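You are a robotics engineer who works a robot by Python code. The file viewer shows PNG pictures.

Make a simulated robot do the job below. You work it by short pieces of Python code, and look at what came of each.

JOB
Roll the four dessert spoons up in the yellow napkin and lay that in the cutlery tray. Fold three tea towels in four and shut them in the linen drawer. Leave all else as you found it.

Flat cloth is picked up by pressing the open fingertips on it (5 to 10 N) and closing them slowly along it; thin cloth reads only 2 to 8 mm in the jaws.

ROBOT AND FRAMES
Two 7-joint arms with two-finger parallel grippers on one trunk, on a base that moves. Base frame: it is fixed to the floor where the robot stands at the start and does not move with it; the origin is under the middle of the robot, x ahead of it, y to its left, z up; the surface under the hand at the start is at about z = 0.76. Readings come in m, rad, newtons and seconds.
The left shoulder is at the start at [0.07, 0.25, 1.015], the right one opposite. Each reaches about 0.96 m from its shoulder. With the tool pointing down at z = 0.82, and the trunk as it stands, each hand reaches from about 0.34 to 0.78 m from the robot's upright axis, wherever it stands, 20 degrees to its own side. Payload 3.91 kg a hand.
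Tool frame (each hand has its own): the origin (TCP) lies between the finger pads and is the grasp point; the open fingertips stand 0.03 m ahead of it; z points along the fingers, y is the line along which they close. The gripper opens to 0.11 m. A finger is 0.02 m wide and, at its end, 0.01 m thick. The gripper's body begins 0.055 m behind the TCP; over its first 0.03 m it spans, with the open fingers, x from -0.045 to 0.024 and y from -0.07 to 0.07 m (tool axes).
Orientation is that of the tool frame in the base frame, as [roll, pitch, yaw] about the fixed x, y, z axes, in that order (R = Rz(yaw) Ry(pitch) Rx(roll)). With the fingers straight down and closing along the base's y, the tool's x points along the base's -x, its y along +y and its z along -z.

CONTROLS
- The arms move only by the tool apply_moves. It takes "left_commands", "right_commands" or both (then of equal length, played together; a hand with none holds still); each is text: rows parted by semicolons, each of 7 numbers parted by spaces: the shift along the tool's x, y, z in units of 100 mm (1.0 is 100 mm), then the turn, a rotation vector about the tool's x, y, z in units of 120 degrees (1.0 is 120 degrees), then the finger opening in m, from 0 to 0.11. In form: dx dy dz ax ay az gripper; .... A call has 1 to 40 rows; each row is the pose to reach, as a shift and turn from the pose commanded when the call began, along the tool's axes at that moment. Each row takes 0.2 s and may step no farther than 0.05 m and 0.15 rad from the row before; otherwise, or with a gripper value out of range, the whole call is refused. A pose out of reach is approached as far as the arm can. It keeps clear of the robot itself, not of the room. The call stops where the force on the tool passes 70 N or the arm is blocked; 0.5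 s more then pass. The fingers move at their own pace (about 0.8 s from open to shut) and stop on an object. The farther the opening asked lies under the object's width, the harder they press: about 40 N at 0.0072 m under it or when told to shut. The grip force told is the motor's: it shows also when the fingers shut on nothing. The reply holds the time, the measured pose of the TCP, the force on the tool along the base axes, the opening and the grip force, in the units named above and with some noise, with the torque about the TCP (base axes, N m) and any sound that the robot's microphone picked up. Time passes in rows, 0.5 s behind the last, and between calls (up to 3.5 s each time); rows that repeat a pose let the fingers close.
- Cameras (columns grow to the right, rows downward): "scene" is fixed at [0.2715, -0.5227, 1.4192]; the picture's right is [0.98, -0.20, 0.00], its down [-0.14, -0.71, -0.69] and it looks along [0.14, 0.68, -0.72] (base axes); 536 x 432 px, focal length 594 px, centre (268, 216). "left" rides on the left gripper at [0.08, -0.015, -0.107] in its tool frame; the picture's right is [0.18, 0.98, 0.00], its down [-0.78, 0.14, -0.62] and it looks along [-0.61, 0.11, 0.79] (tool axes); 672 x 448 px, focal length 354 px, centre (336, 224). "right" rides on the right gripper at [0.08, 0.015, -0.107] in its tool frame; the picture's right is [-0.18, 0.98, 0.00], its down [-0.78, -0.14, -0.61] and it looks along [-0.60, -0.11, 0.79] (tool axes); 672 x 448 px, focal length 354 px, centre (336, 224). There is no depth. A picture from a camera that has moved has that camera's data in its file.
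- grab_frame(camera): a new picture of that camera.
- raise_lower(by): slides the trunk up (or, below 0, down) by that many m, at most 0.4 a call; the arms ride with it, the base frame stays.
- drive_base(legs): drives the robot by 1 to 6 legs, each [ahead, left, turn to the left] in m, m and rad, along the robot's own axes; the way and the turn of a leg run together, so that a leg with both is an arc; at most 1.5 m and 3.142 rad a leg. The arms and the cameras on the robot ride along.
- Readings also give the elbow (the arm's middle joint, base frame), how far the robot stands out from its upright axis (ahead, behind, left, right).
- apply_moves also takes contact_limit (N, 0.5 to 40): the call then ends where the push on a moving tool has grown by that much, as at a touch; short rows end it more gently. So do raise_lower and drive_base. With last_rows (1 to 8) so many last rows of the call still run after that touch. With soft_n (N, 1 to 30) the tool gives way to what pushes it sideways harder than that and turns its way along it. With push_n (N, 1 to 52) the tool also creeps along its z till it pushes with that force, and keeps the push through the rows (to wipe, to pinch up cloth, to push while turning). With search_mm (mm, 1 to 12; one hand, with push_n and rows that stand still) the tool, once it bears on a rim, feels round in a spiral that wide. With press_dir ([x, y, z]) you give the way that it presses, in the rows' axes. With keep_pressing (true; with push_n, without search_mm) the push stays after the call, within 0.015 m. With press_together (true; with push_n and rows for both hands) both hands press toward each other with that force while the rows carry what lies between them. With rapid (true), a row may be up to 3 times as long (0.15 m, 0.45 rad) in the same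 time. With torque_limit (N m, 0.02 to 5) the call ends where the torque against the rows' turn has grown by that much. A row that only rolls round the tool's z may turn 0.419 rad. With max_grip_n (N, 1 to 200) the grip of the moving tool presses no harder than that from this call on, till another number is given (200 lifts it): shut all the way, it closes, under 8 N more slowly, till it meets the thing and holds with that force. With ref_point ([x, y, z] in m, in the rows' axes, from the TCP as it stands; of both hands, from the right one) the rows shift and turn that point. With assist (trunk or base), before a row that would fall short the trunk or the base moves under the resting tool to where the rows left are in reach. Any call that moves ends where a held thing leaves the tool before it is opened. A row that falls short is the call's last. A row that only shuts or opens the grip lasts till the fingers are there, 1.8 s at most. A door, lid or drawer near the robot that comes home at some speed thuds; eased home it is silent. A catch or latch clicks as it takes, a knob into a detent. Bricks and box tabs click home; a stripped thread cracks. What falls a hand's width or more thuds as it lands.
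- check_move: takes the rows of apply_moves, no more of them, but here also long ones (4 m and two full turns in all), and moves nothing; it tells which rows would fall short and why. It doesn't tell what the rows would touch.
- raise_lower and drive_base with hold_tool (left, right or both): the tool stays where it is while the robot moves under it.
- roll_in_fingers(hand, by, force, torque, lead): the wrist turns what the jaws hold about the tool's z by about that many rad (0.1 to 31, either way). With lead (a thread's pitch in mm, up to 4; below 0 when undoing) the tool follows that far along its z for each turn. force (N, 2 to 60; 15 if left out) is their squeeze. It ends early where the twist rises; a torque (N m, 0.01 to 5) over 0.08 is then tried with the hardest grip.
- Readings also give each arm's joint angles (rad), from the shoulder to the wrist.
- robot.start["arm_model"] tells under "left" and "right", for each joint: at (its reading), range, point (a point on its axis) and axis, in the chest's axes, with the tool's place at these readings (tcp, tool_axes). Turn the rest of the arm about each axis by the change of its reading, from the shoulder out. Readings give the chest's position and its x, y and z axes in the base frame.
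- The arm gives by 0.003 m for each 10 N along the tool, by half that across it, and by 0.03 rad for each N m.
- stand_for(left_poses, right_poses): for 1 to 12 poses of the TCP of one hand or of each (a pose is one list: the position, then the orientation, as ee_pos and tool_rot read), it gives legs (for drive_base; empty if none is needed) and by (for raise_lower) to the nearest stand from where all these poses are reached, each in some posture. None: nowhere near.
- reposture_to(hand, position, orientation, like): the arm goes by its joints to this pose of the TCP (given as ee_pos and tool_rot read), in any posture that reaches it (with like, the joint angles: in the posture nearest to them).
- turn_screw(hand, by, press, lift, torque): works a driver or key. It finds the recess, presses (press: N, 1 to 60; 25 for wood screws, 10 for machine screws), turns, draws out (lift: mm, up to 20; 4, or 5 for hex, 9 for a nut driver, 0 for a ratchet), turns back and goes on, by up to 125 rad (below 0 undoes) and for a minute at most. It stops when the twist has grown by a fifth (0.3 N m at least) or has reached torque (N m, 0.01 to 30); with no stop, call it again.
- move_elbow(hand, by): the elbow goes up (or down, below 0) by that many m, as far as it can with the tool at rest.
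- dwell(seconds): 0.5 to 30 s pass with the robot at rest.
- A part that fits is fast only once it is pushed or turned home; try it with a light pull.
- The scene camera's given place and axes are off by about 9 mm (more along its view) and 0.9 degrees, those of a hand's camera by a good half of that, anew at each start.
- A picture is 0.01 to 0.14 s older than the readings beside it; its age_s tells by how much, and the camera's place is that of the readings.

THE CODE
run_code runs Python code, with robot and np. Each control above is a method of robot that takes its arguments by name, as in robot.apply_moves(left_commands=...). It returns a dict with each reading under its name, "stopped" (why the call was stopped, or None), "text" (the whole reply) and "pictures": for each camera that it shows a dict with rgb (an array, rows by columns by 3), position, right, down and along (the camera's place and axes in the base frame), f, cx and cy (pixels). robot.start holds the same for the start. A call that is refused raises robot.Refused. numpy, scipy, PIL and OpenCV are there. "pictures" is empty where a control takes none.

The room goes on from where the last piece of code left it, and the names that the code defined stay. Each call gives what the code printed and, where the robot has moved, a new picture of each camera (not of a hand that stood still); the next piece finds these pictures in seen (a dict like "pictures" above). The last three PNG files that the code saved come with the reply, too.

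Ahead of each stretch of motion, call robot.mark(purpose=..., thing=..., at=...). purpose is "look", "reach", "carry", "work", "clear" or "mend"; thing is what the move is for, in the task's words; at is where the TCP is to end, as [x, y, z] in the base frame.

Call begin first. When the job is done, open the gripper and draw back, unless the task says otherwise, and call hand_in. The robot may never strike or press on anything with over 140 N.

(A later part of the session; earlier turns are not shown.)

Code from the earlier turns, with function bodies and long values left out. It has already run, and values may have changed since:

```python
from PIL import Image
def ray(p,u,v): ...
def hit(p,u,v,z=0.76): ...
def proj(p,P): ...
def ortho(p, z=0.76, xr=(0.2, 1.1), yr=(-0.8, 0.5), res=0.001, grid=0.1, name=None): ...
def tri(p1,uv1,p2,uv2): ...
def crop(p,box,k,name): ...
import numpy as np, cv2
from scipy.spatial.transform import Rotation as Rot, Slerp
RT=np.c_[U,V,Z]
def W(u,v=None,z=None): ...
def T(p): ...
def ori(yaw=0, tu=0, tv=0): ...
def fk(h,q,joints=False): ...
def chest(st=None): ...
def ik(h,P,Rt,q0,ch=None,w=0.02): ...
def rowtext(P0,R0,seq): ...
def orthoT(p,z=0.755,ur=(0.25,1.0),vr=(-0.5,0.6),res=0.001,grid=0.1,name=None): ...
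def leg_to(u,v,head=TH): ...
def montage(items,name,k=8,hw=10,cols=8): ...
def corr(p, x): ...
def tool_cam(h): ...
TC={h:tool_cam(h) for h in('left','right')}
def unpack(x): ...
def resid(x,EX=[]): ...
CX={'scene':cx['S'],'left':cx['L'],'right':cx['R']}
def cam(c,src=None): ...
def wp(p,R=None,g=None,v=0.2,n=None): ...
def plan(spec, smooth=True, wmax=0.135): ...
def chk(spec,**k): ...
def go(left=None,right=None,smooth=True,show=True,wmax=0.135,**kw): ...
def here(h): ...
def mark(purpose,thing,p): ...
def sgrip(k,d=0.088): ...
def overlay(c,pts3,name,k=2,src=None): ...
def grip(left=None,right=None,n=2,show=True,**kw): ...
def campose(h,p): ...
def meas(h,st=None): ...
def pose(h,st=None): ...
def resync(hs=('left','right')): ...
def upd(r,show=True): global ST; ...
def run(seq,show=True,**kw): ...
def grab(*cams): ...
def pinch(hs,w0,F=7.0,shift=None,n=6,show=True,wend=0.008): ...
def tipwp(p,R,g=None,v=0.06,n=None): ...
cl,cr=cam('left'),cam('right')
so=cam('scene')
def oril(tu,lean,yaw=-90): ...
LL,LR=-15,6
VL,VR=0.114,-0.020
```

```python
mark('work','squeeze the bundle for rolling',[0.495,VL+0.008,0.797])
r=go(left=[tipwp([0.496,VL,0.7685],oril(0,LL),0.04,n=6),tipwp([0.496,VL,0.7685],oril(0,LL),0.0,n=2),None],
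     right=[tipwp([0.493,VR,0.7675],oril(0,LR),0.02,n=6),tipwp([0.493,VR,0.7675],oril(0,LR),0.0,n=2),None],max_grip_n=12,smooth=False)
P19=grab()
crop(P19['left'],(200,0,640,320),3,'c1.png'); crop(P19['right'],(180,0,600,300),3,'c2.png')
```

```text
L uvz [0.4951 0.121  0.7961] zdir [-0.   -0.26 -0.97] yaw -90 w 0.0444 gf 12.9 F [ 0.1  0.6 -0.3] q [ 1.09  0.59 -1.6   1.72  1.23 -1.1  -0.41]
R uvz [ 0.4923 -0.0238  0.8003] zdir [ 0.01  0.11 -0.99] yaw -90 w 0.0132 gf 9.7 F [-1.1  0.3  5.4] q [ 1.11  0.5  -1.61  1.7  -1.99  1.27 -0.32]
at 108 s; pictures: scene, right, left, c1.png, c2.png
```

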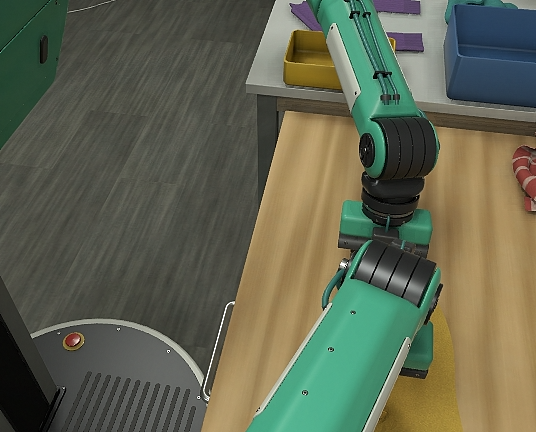

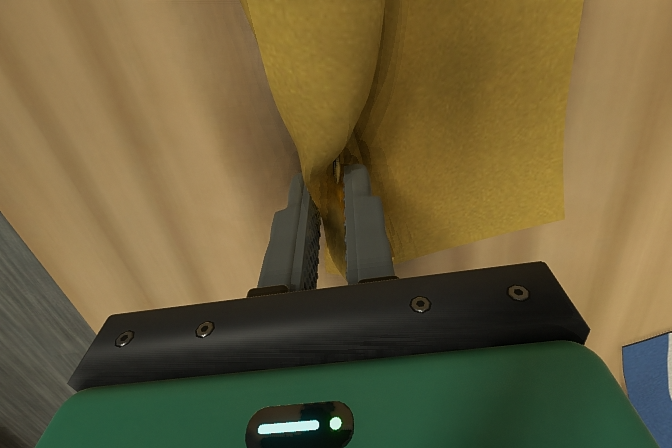

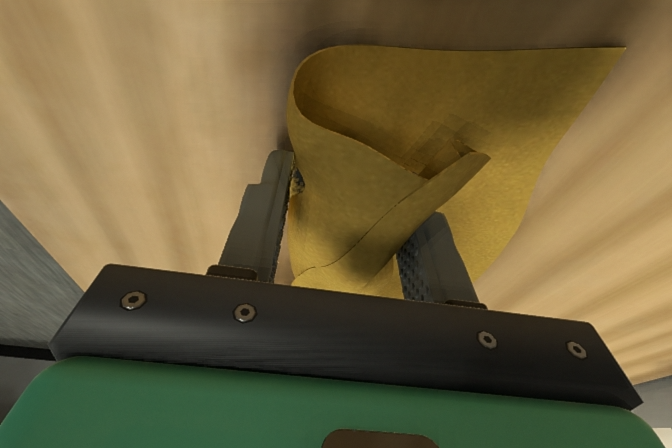

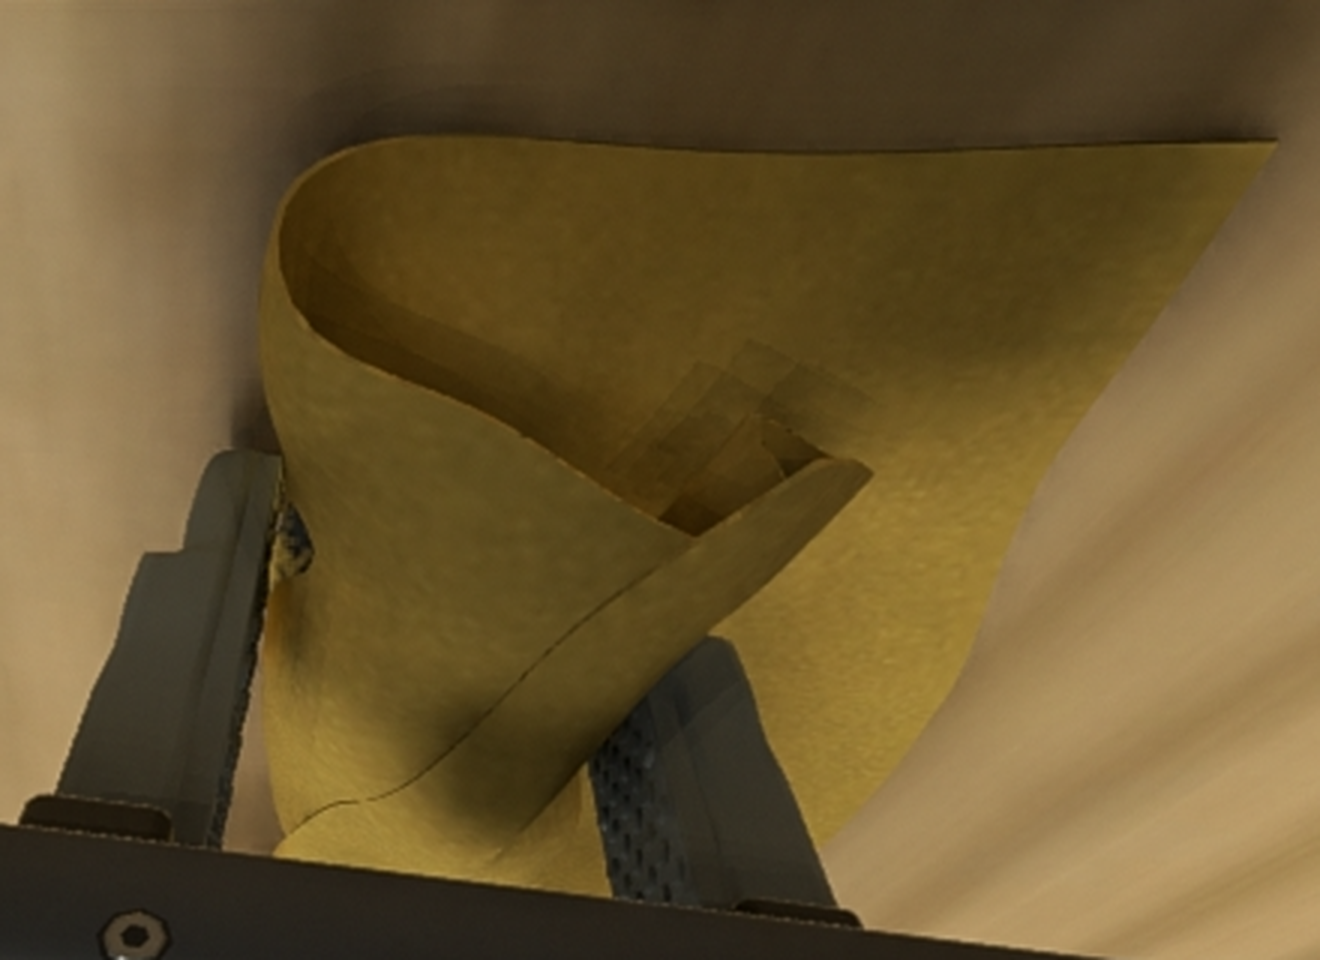

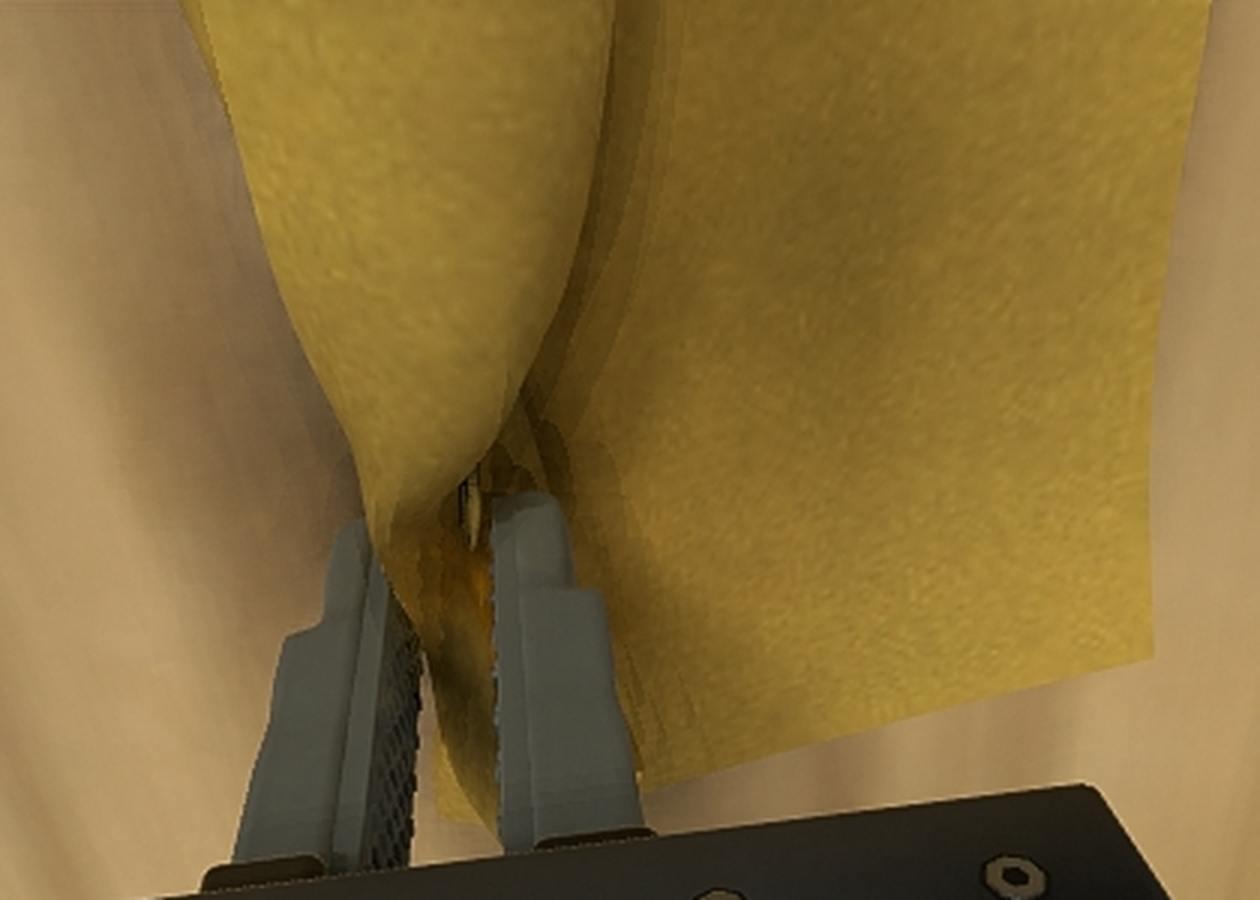

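```python
def rollpath(steps,h,du=0,dz=0,v=0.05):
    vv,ll=(VL,LL) if h=='left' else (VR,LR)
    return [tipwp([u+du,vv,z+dz],oril(t,ll),v=v) for t,u,z in steps]
st1=[(-15,0.493,0.778),(-35,0.485,0.788),(-55,0.473,0.795),(-72,0.462,0.799)]
sp={'left':rollpath(st1,'left'),'right':rollpath(st1,'right',-0.003,0.0)}
chk(sp)
mark('work','roll the spoons up in the napkin',sp['left'][-1]['p'])
r=go(**sp,wmax=0.08)
P20=grab()
crop(P20['left'],(200,0,640,320),3,'c1.png'); crop(P20['right'],(180,0,600,300),3,'c2.png'); crop(P20['scene'],(300,200,480,420),5,'c3.png')
```

```text
11 rows: every row is in reach
STOPPED: stopped in row 12 (left hand): the held thing left the tool; the commanded pose is now the measured one
  > stopped in row 12 (left hand): the held thing left the tool; the commanded pose is now the measured one
L uvz [0.5012 0.1219 0.8129] zdir [-0.63 -0.25 -0.74] yaw -81 w 0.0402 gf 0.0 F [ 0.7 -0.4  0.5] q [ 1.09  0.4  -1.51  1.23  1.88 -1.58 -0.7 ]
R uvz [ 0.4991 -0.0239  0.8133] zdir [-0.64  0.11 -0.76] yaw -94 w 0.0022 gf 12.6 F [-0.6 -0.4 -0.6] q [ 1.09  0.31 -1.51  1.19 -1.36  1.68 -0.67]
at 115 s; pictures: scene, right, left, c1.png, c2.png, c3.png
```

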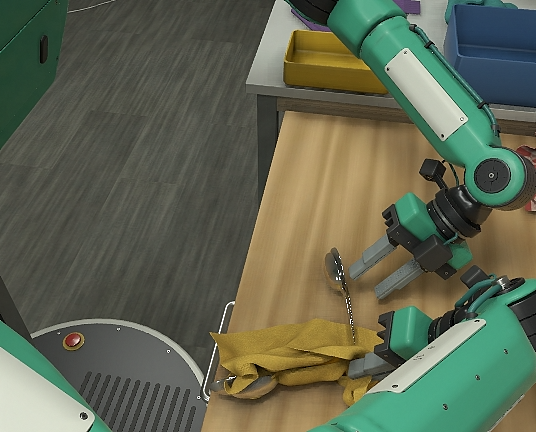

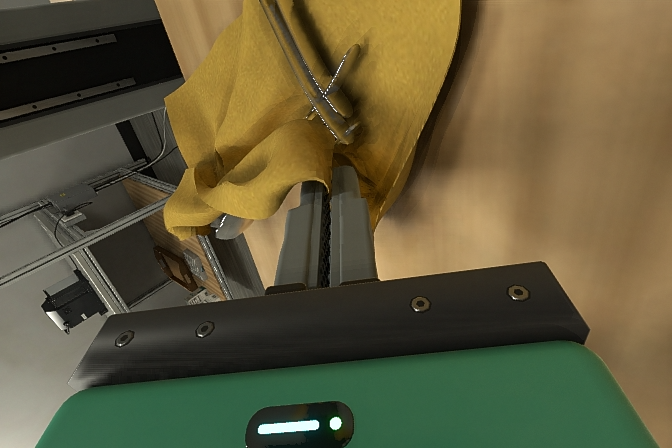

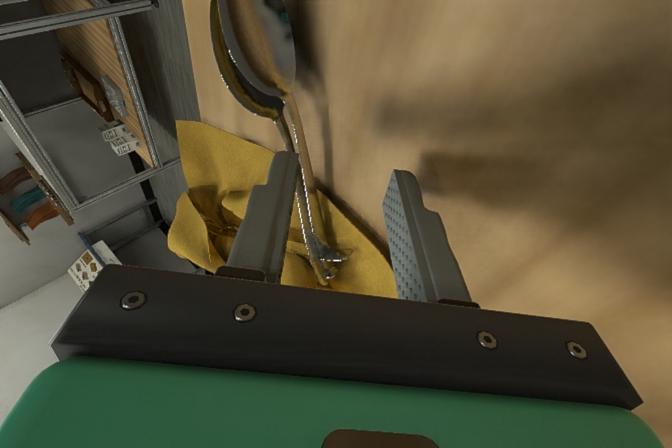

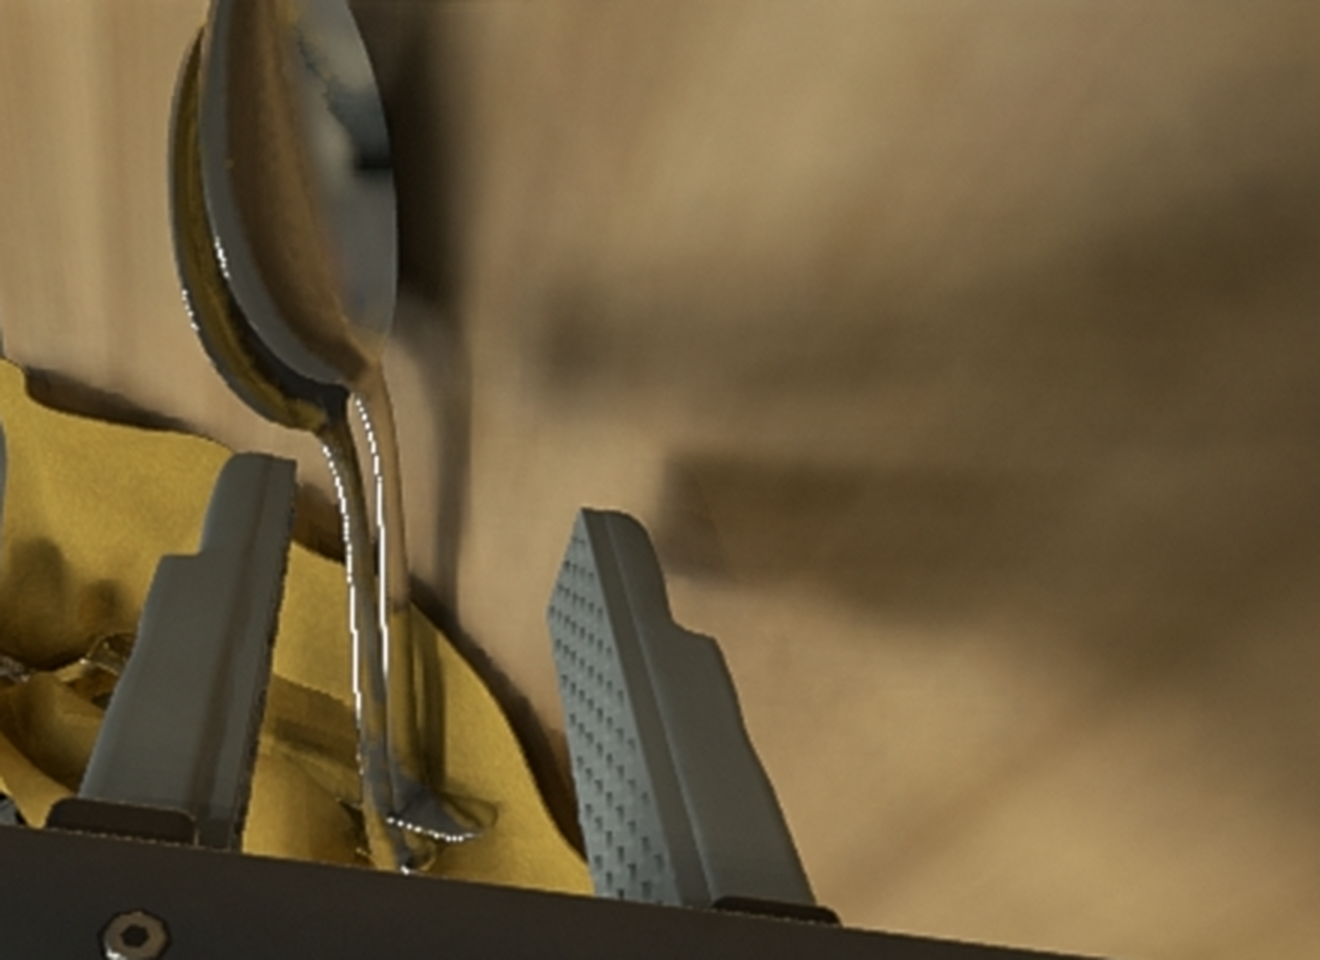

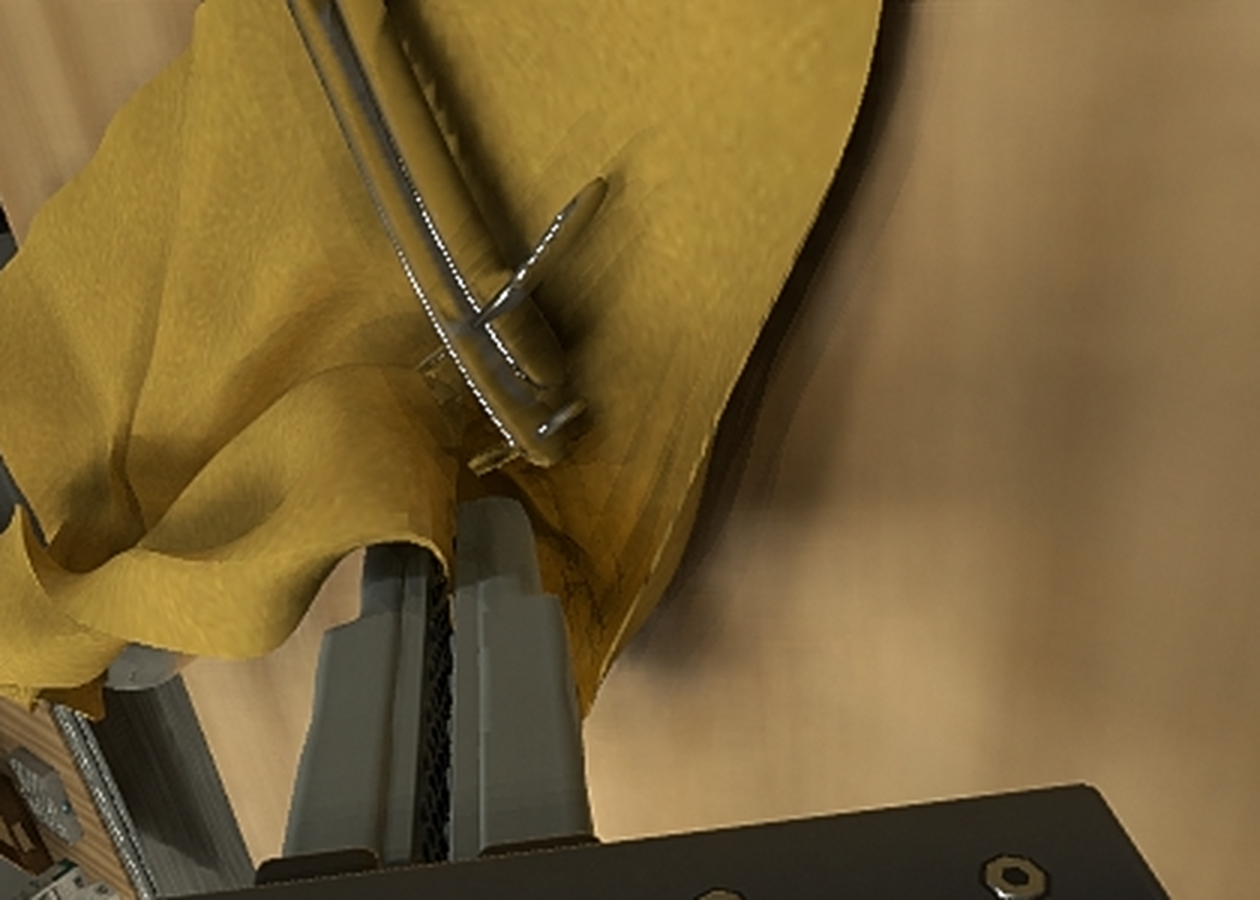

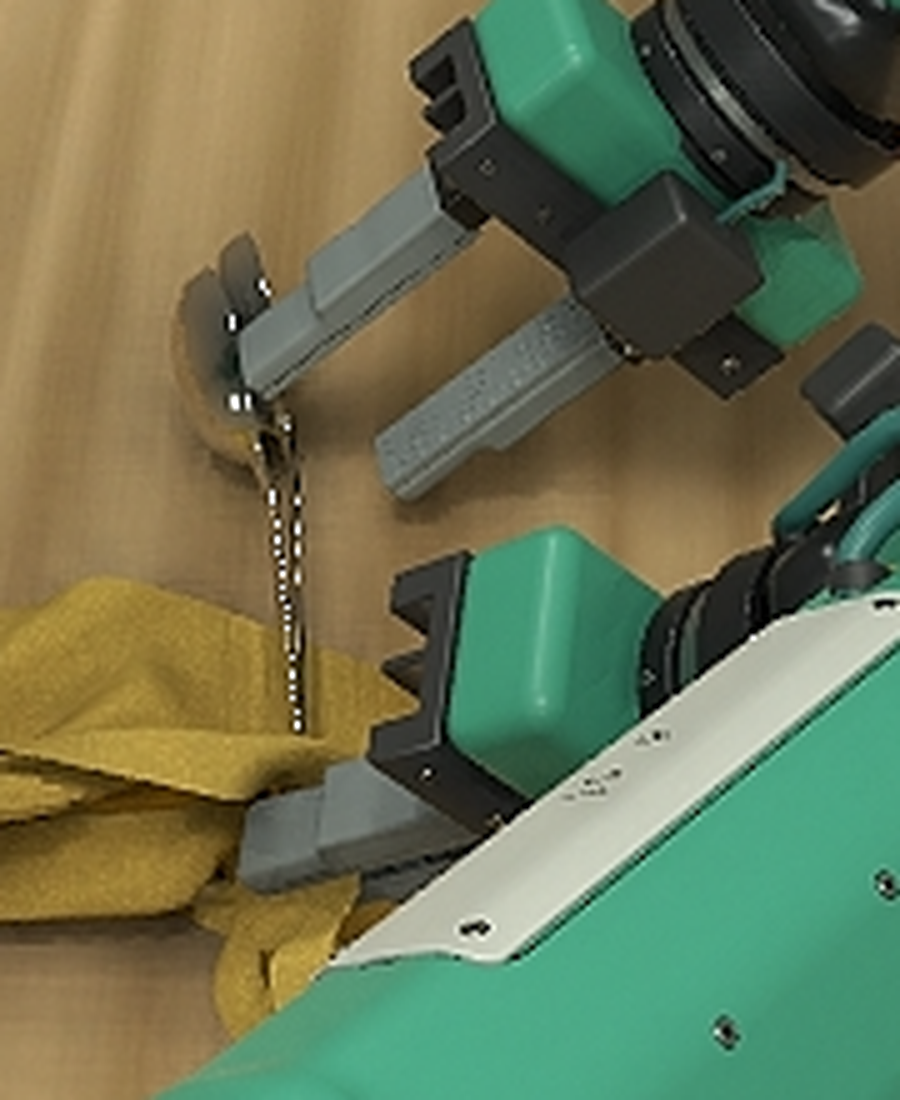

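```python
print(r['text'])
P21=grab()
crop(P21['scene'],(190,230,410,432),6,'c1.png')
crop(P21['right'],(140,0,480,260),4,'c2.png')
crop(P21['left'],(150,0,450,310),4,'c3.png')
```

```text
time_s: 114.8
left_ee_pos: [0.511, -0.0703, 0.8129]
left_tool_rot: [-2.421, 0.19, 1.361]
left_ft_force: [0.5, -0.6, 0.5]
left_ft_torque: [-0.02, 0.02, 0.01]
left_grip_width: 0.0402
left_finger_force: 0.0
left_joint angles: [1.086, 0.401, -1.506, 1.229, 1.878, -1.581, -0.702]
left_elbow: [0.5061, 0.2609, 1.0589]
right_ee_pos: [0.4556, -0.2052, 0.8133]
right_tool_rot: [-2.443, -0.082, 1.125]
right_ft_force: [-0.7, -0.2, -0.6]
right_ft_torque: [0.02, 0.0, 0.04]
right_grip_width: 0.0022
right_finger_force: 12.6
right_joint angles: [1.094, 0.314, -1.51, 1.189, -1.36, 1.682, -0.668]
right_elbow: [0.2438, -0.4321, 1.0576]
left joints allow a turn about the tool's z of: [2.269, -3.84]
right joints allow a turn about the tool's z of: [4.014, -2.269]
trunk travel left (down, up): [-0.669, 0.271]
robot x, y, heading: [-0.0144, 0.0528, -0.382]
stands out: [0.719, 0.29, 0.464, 0.43]
chest position: [-0.0088, 0.0509, 1.2338]
chest axes: [[0.9284, -0.3717, -0.0041], [0.3717, 0.9284, 0.0], [0.0038, -0.0015, 1.0]]
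stopped in row 12 (left hand): the held thing left the tool; the commanded pose is now the measured one
at 118 s; pictures: c1.png, c2.png, c3.png
```

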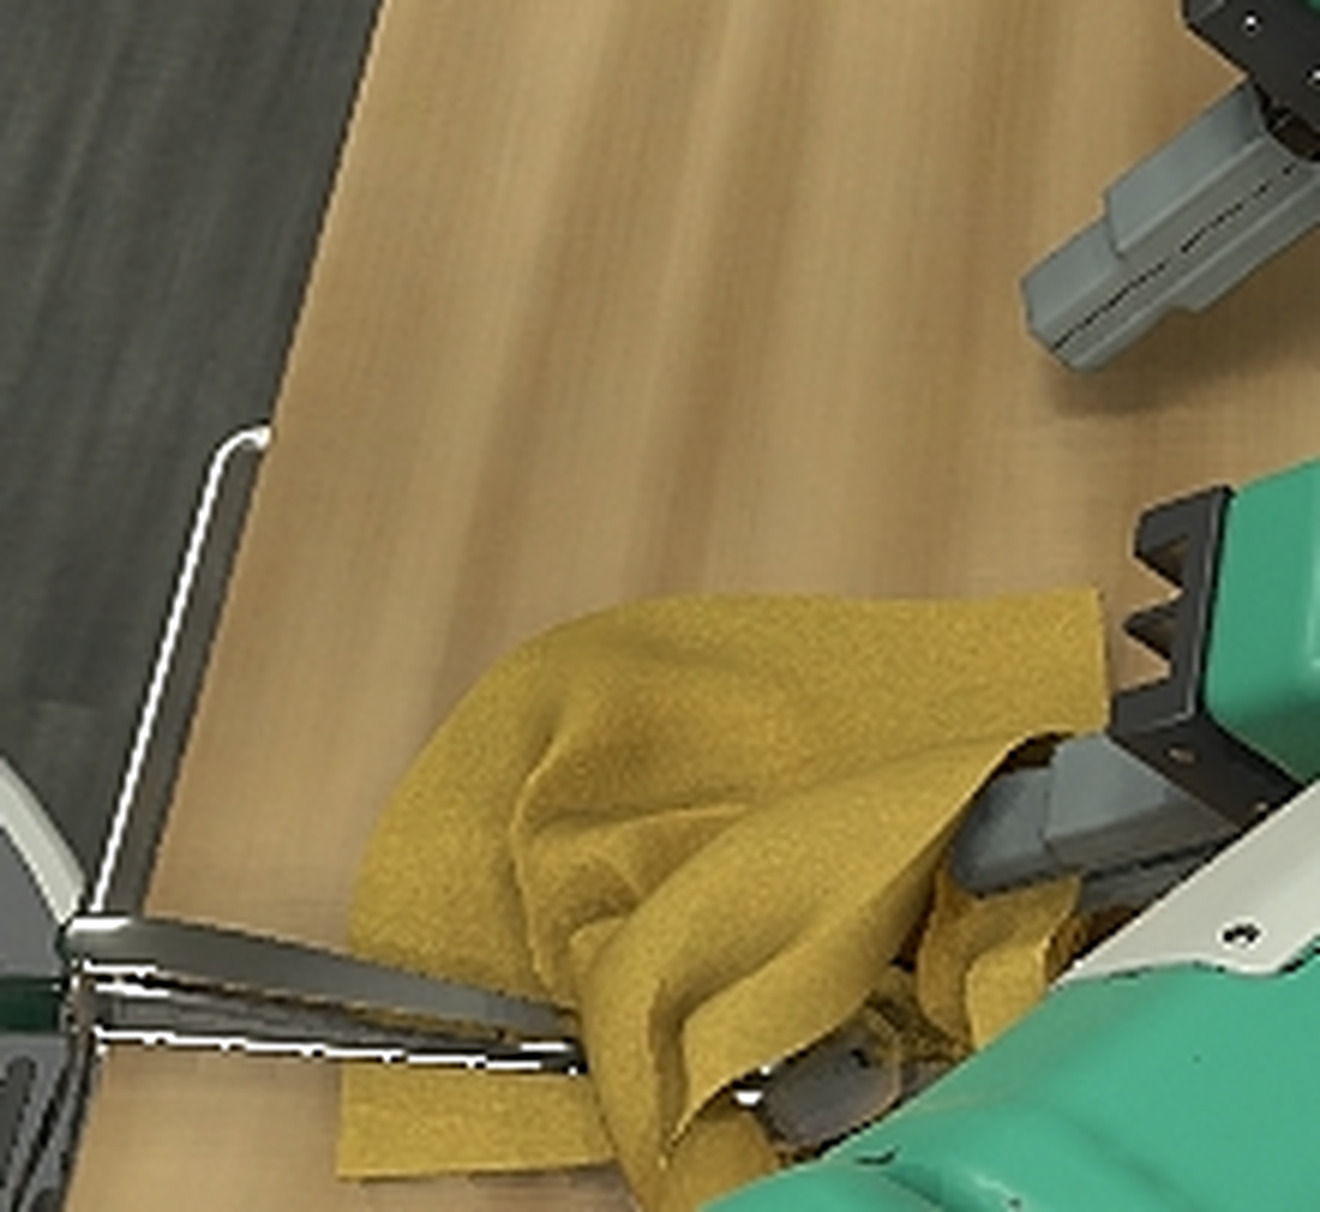

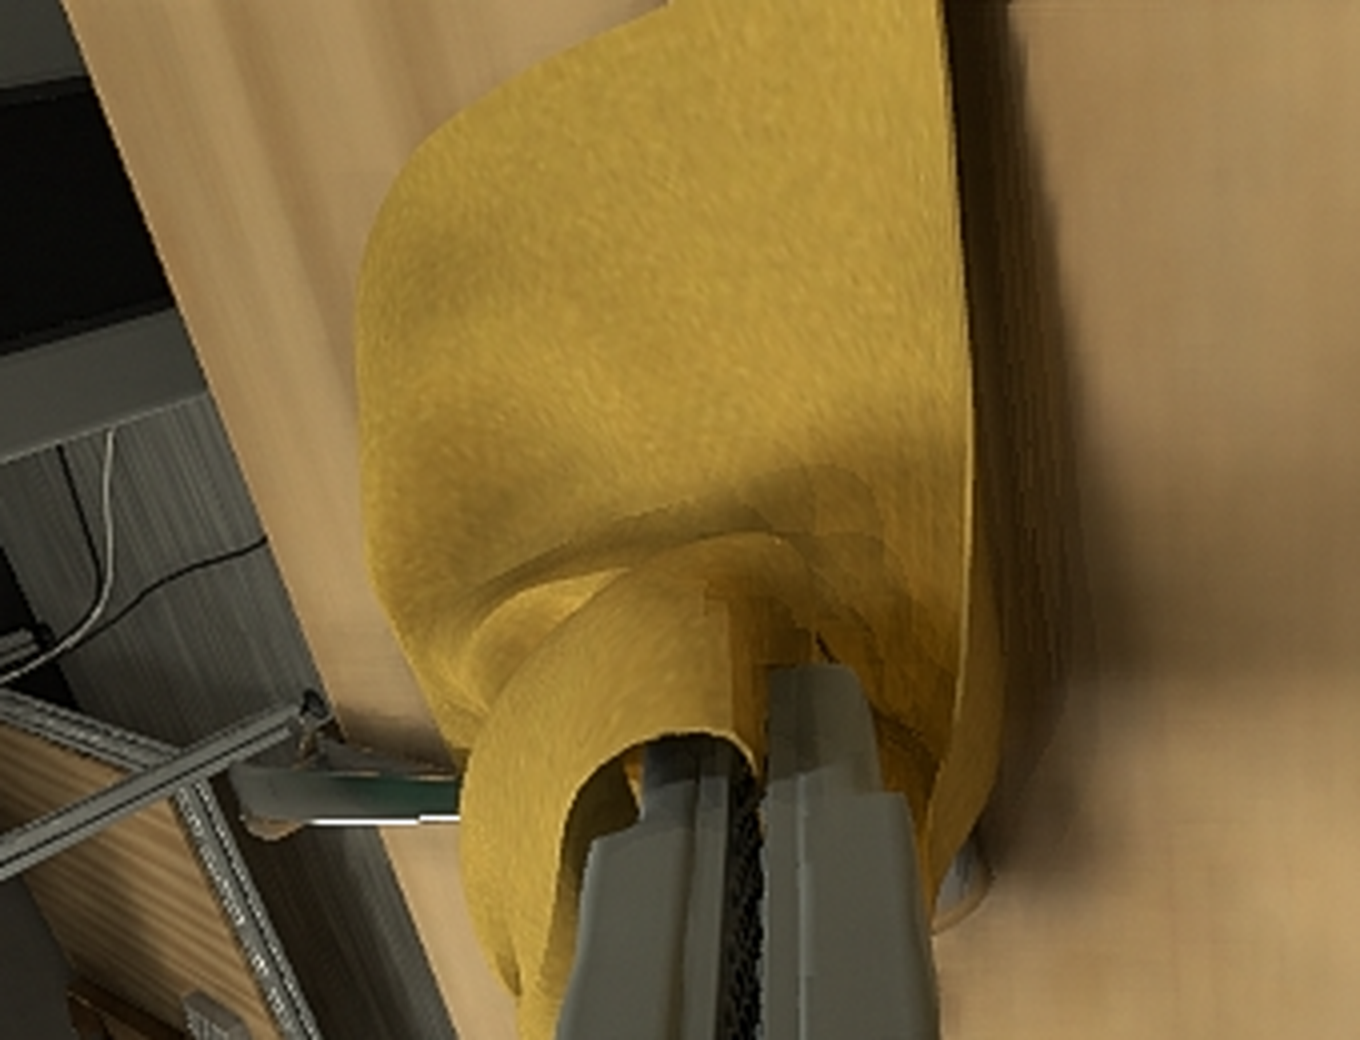

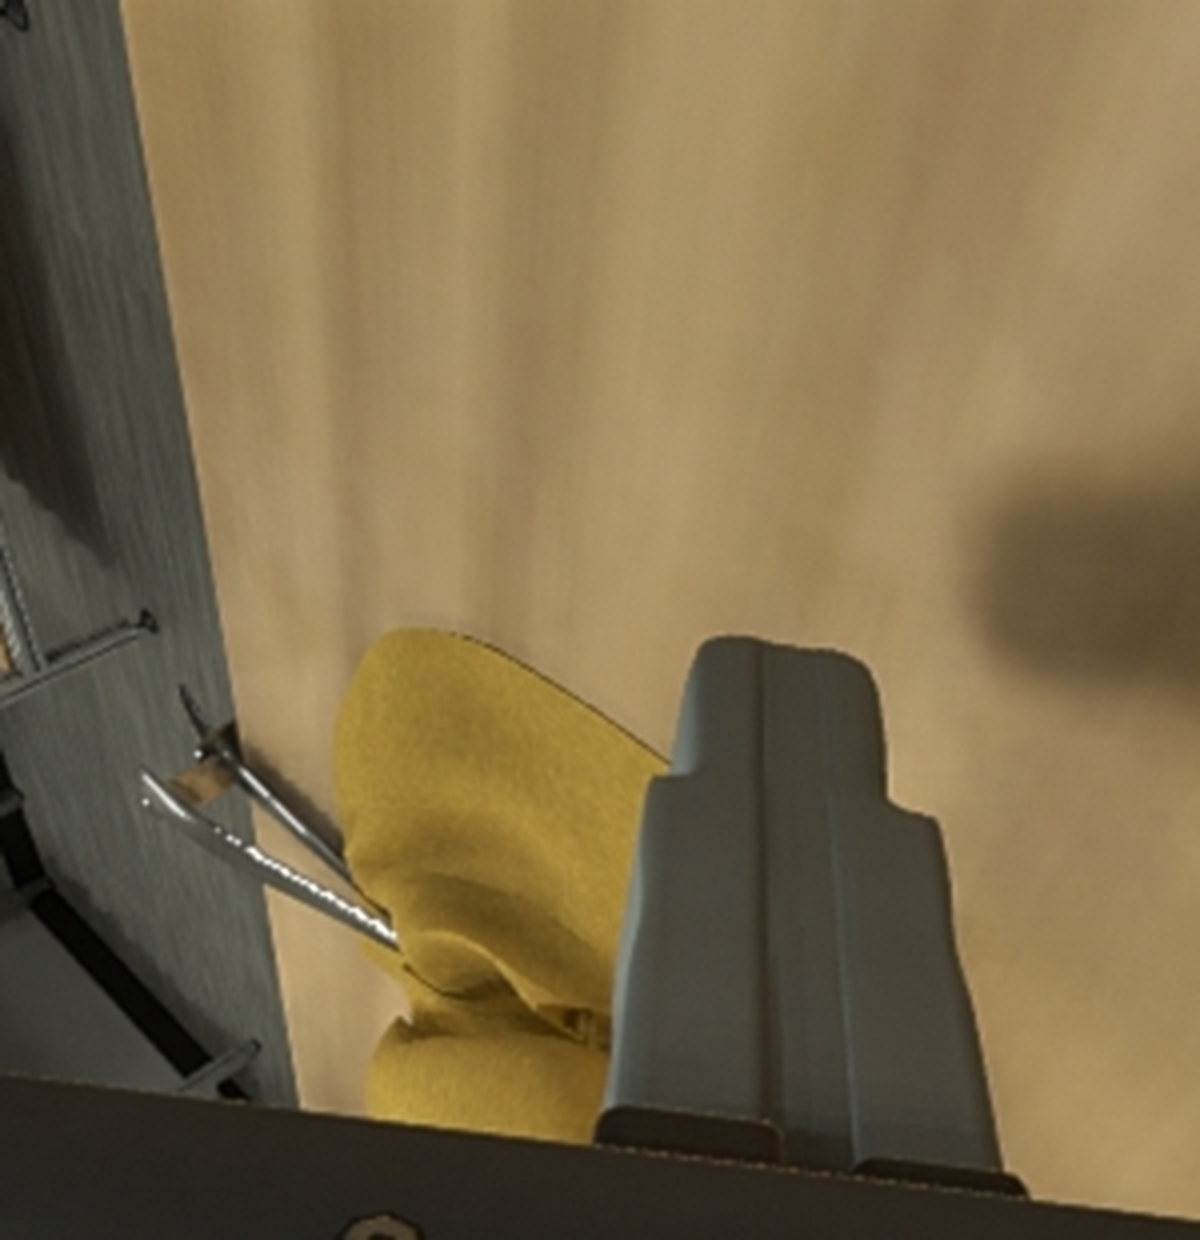

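```python
crop(P21['scene'],(120,250,420,432),4,'c1.png')
crop(P21['scene'],(170,360,290,432),10,'c2.png')
Image.fromarray(P21['right']['rgb']).resize((1344,896),Image.LANCZOS).save('c3.png')
so,cl,cr=cam('scene',P21),cam('left',P21),cam('right',P21)
for a,b in(((201,385),(186,193)),((203,402),(186,200)),((203,395),(196,172))):
    p,e=tri(so,a,cl,b); print(T(p),e)
print(T(hit(so,328,410,0.775)),T(hit(so,285,405,0.775)),T(hit(cr,380,225,0.77)))
```

```text
[ 0.3016 -0.0627  0.7808] 0.0010066552402759846
[ 0.3038 -0.0783  0.7791] 0.010980451058506972
[ 0.296  -0.058   0.7574] 0.013635822035532557
[ 0.4525 -0.0647  0.775 ] [ 0.4026 -0.0672  0.775 ] [ 0.4887 -0.0522  0.77  ]
at 118 s; pictures: c1.png, c2.png, c3.png
```

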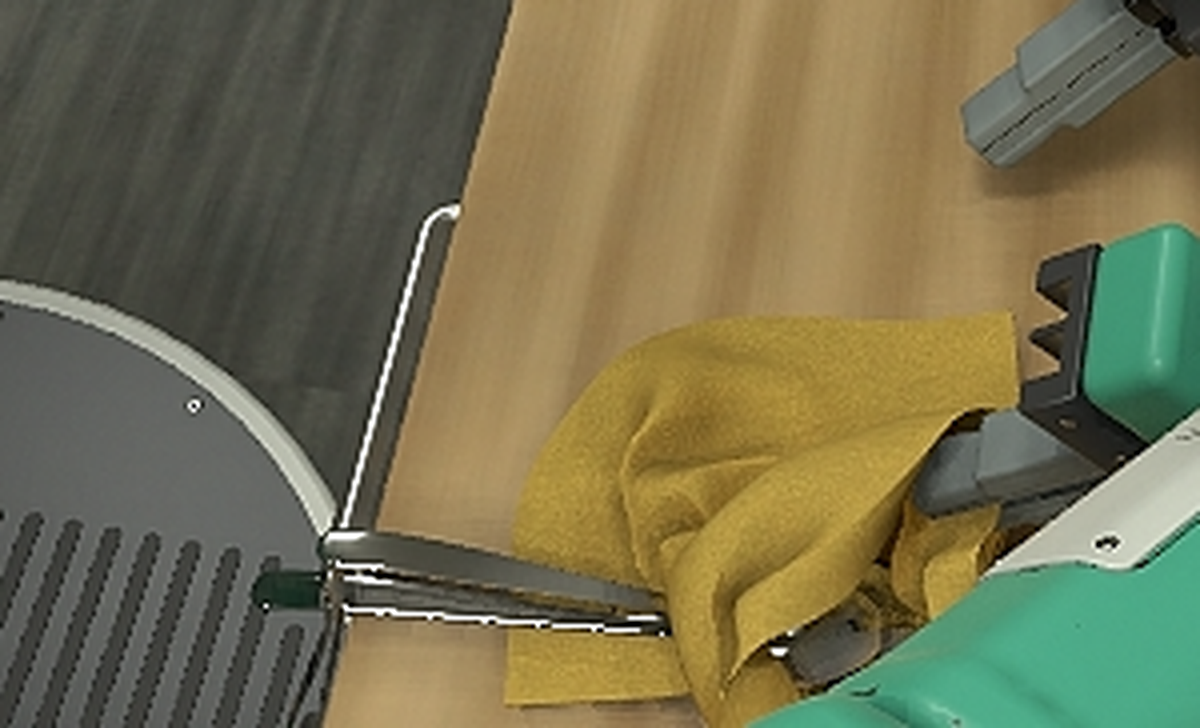

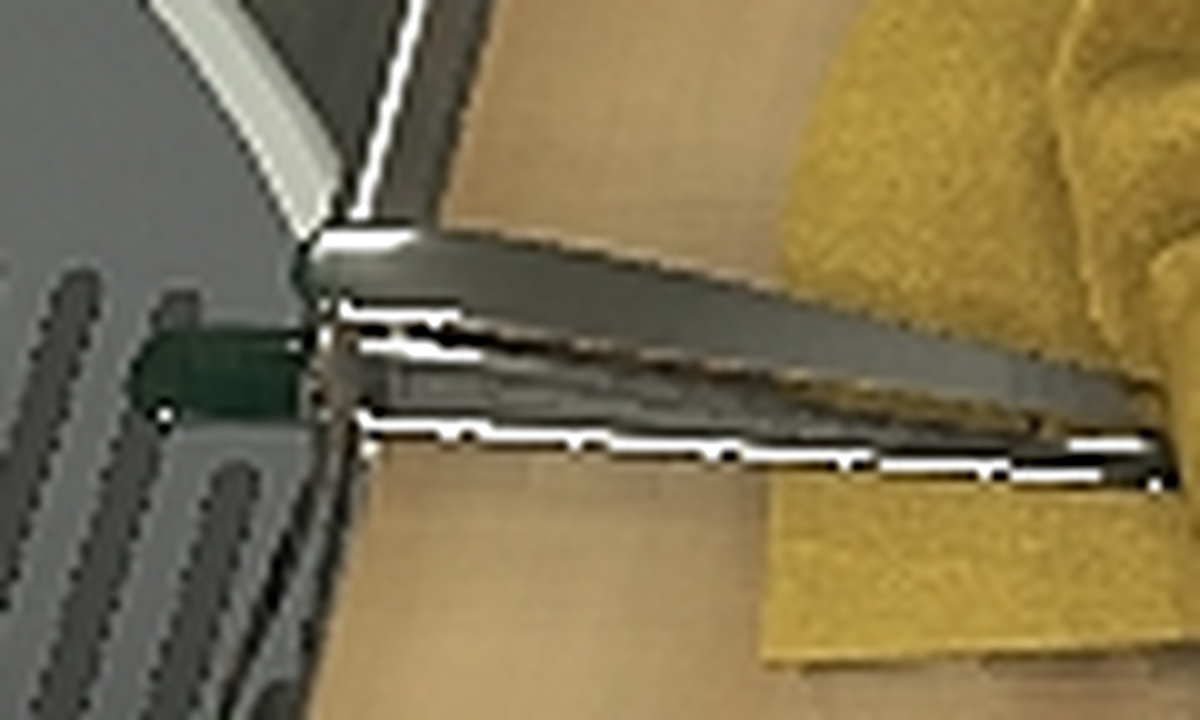

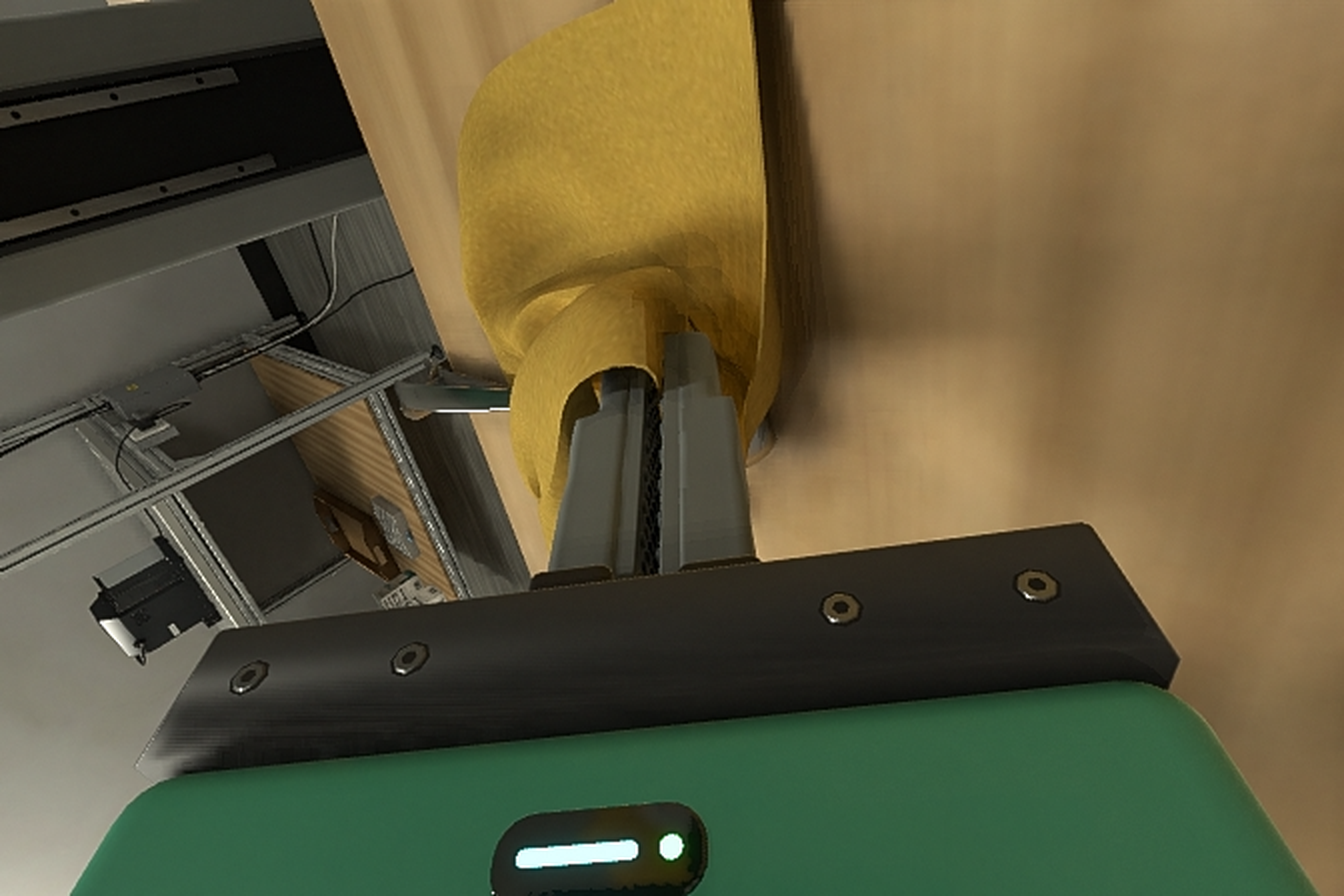

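```python
P22=grab('scene')
df=np.abs(P22['scene']['rgb'].astype(float)-P21['scene']['rgb'].astype(float)).mean(-1)[340:432,150:340]
moved=(df>35).sum(); print('changed px',moved)
if moved>60:
    mark('mend','napkin with the spoons, away from the edge',[0.64,-0.0,0.812])
    r=go(right=[tipwp([0.62,0.0,0.783],oril(-15,0),0.0,v=0.14)],left=[tipwp([0.50,0.22,0.83],oril(-15,0),0.05,v=0.14)],max_grip_n=40)
P23=grab()
crop(P22['scene'],(120,230,420,432),4,'c1.png'); crop(P23['scene'],(150,200,536,432),3,'c2.png')
```

```text
changed px 1485
L uvz [0.5093 0.2206 0.8586] zdir [-0.25 -0.   -0.97] yaw -90 w 0.0492 gf 0.1 F [-0.9 -0.1  0.2] q [ 1.24  0.66 -1.61  1.66  1.51 -1.49 -0.57]
R uvz [ 0.628  -0.0003  0.8106] zdir [-0.26  0.   -0.96] yaw -90 w 0.0021 gf 39.6 F [-0.7 -0.1 -0.8] q [ 1.22  0.13 -1.58  0.9  -1.63  1.5  -0.8 ]
at 124 s; pictures: scene, right, left, c1.png, c2.png
```

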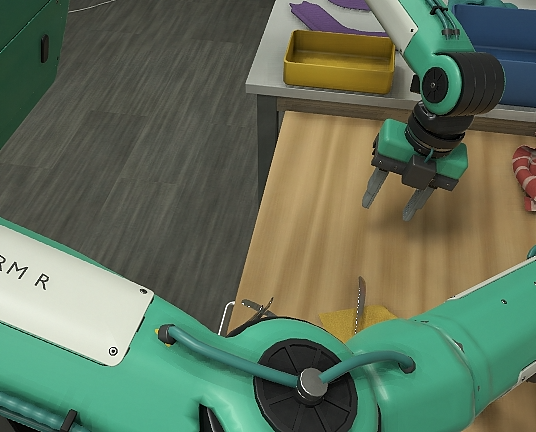

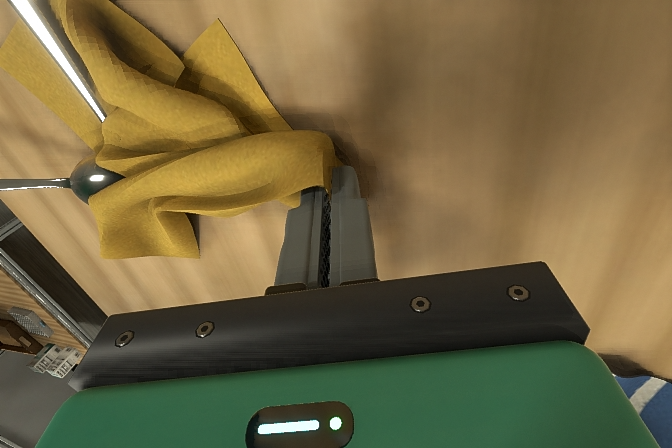

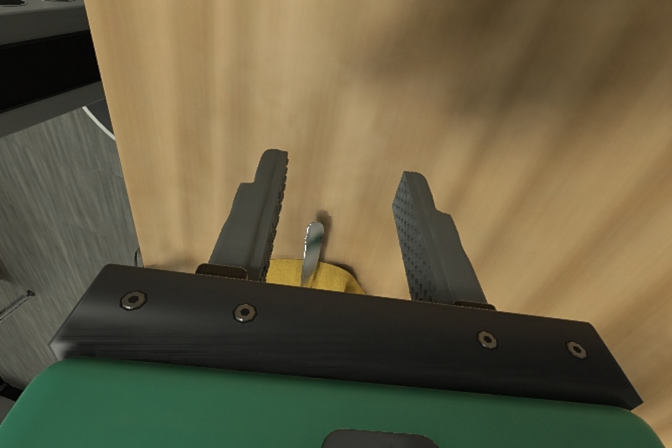

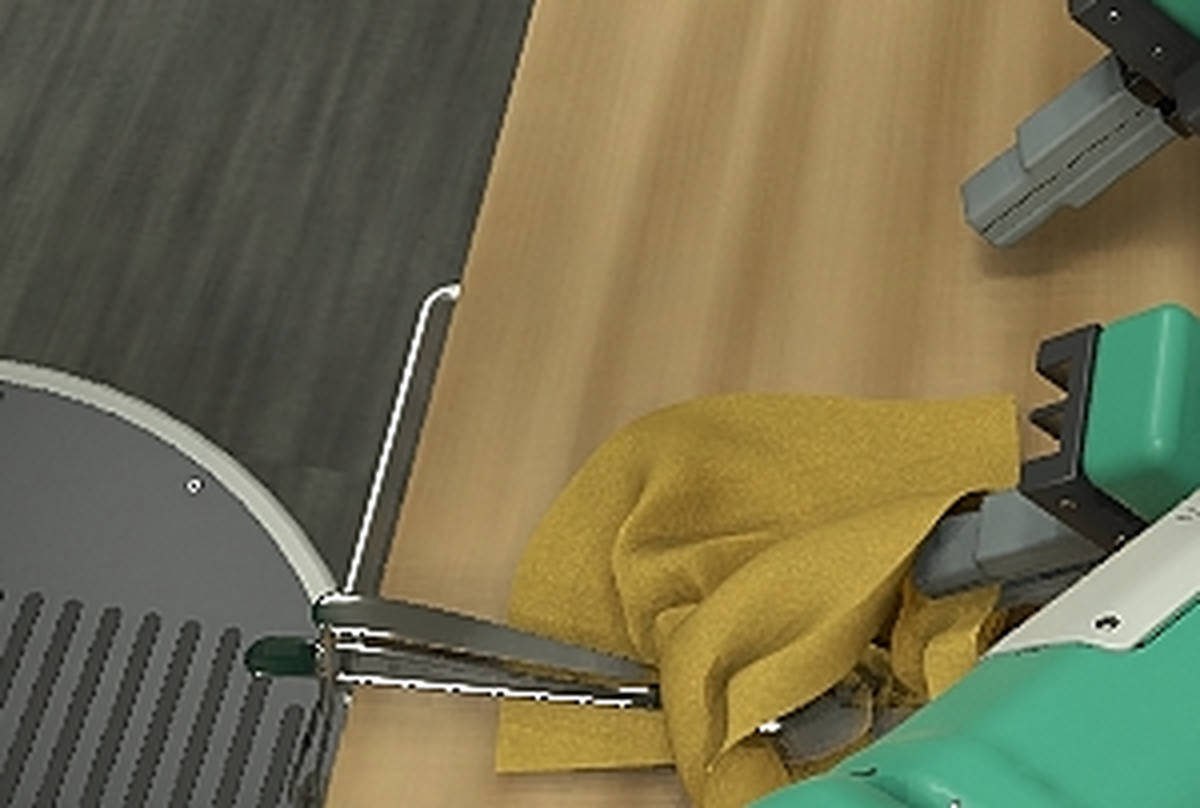

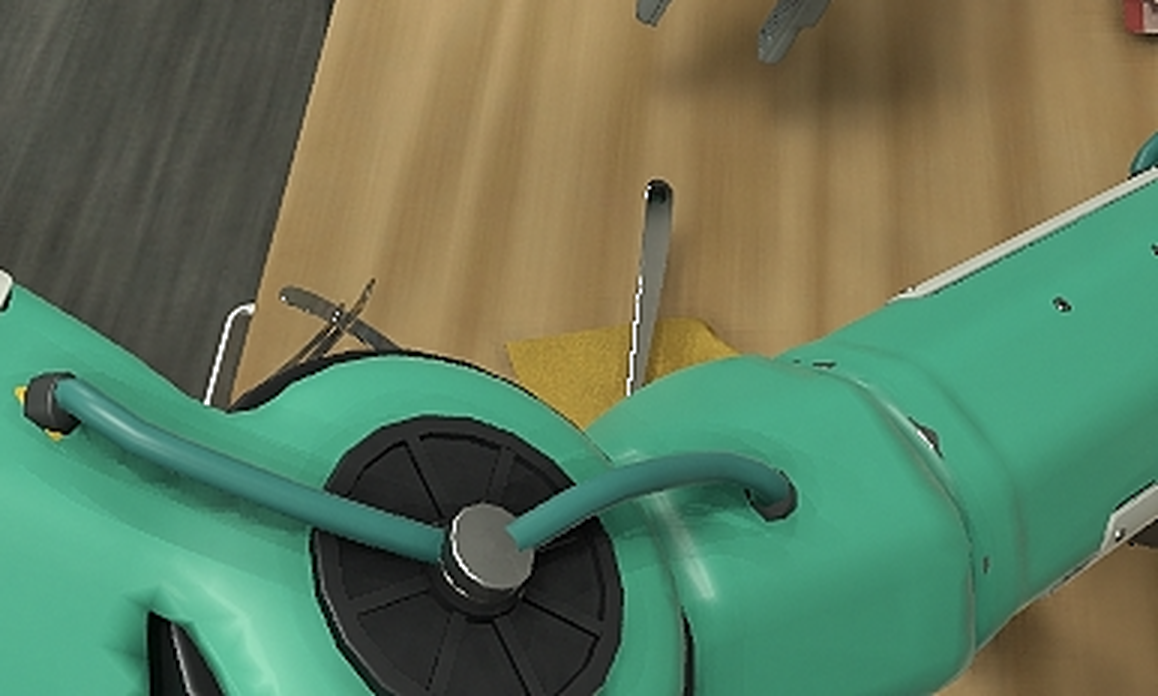

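```python
so,cl,cr=cam('scene',P23),cam('left',P23),cam('right',P23)
crop(P23['scene'],(210,280,310,345),12,'c1.png'); crop(P23['right'],(0,0,340,280),4,'c2.png'); crop(P23['left'],(100,200,400,300),4,'c3.png')
for z in(0.765,0.785):
    print(z,'cross',T(hit(so,263,306,z)),'end1',T(hit(so,244,298,z)),'h1',T(hit(so,281,316,z)),'end2',T(hit(so,274,293.5,z)),'h2',T(hit(so,248,320,z)))
print('bowl1',T(hit(cr,93,177,0.768)),'neck',T(hit(cr,70,183,0.772)),T(hit(cr,0,186,0.772)))
print('free',T(hit(cl,315,222,0.765)),T(hit(cr,102,118,0.77)))
```

```text
0.765 cross [0.3509 0.0733 0.765 ] end1 [0.3229 0.0819 0.765 ] h1 [0.3774 0.0615 0.765 ] end2 [0.362  0.0965 0.765 ] h2 [0.3354 0.0477 0.765 ]
0.785 cross [0.3536 0.0592 0.785 ] end1 [0.3265 0.0676 0.785 ] h1 [0.3793 0.0478 0.785 ] end2 [0.3644 0.0817 0.785 ] h2 [0.3386 0.0344 0.785 ]
bowl1 [ 0.4493 -0.0005  0.768 ] neck [ 0.431  -0.0023  0.772 ] [ 0.3571 -0.0041  0.772 ]
free [0.4775 0.1399 0.765 ] [0.4892 0.0379 0.77  ]
at 124 s; pictures: c1.png, c2.png, c3.png
```

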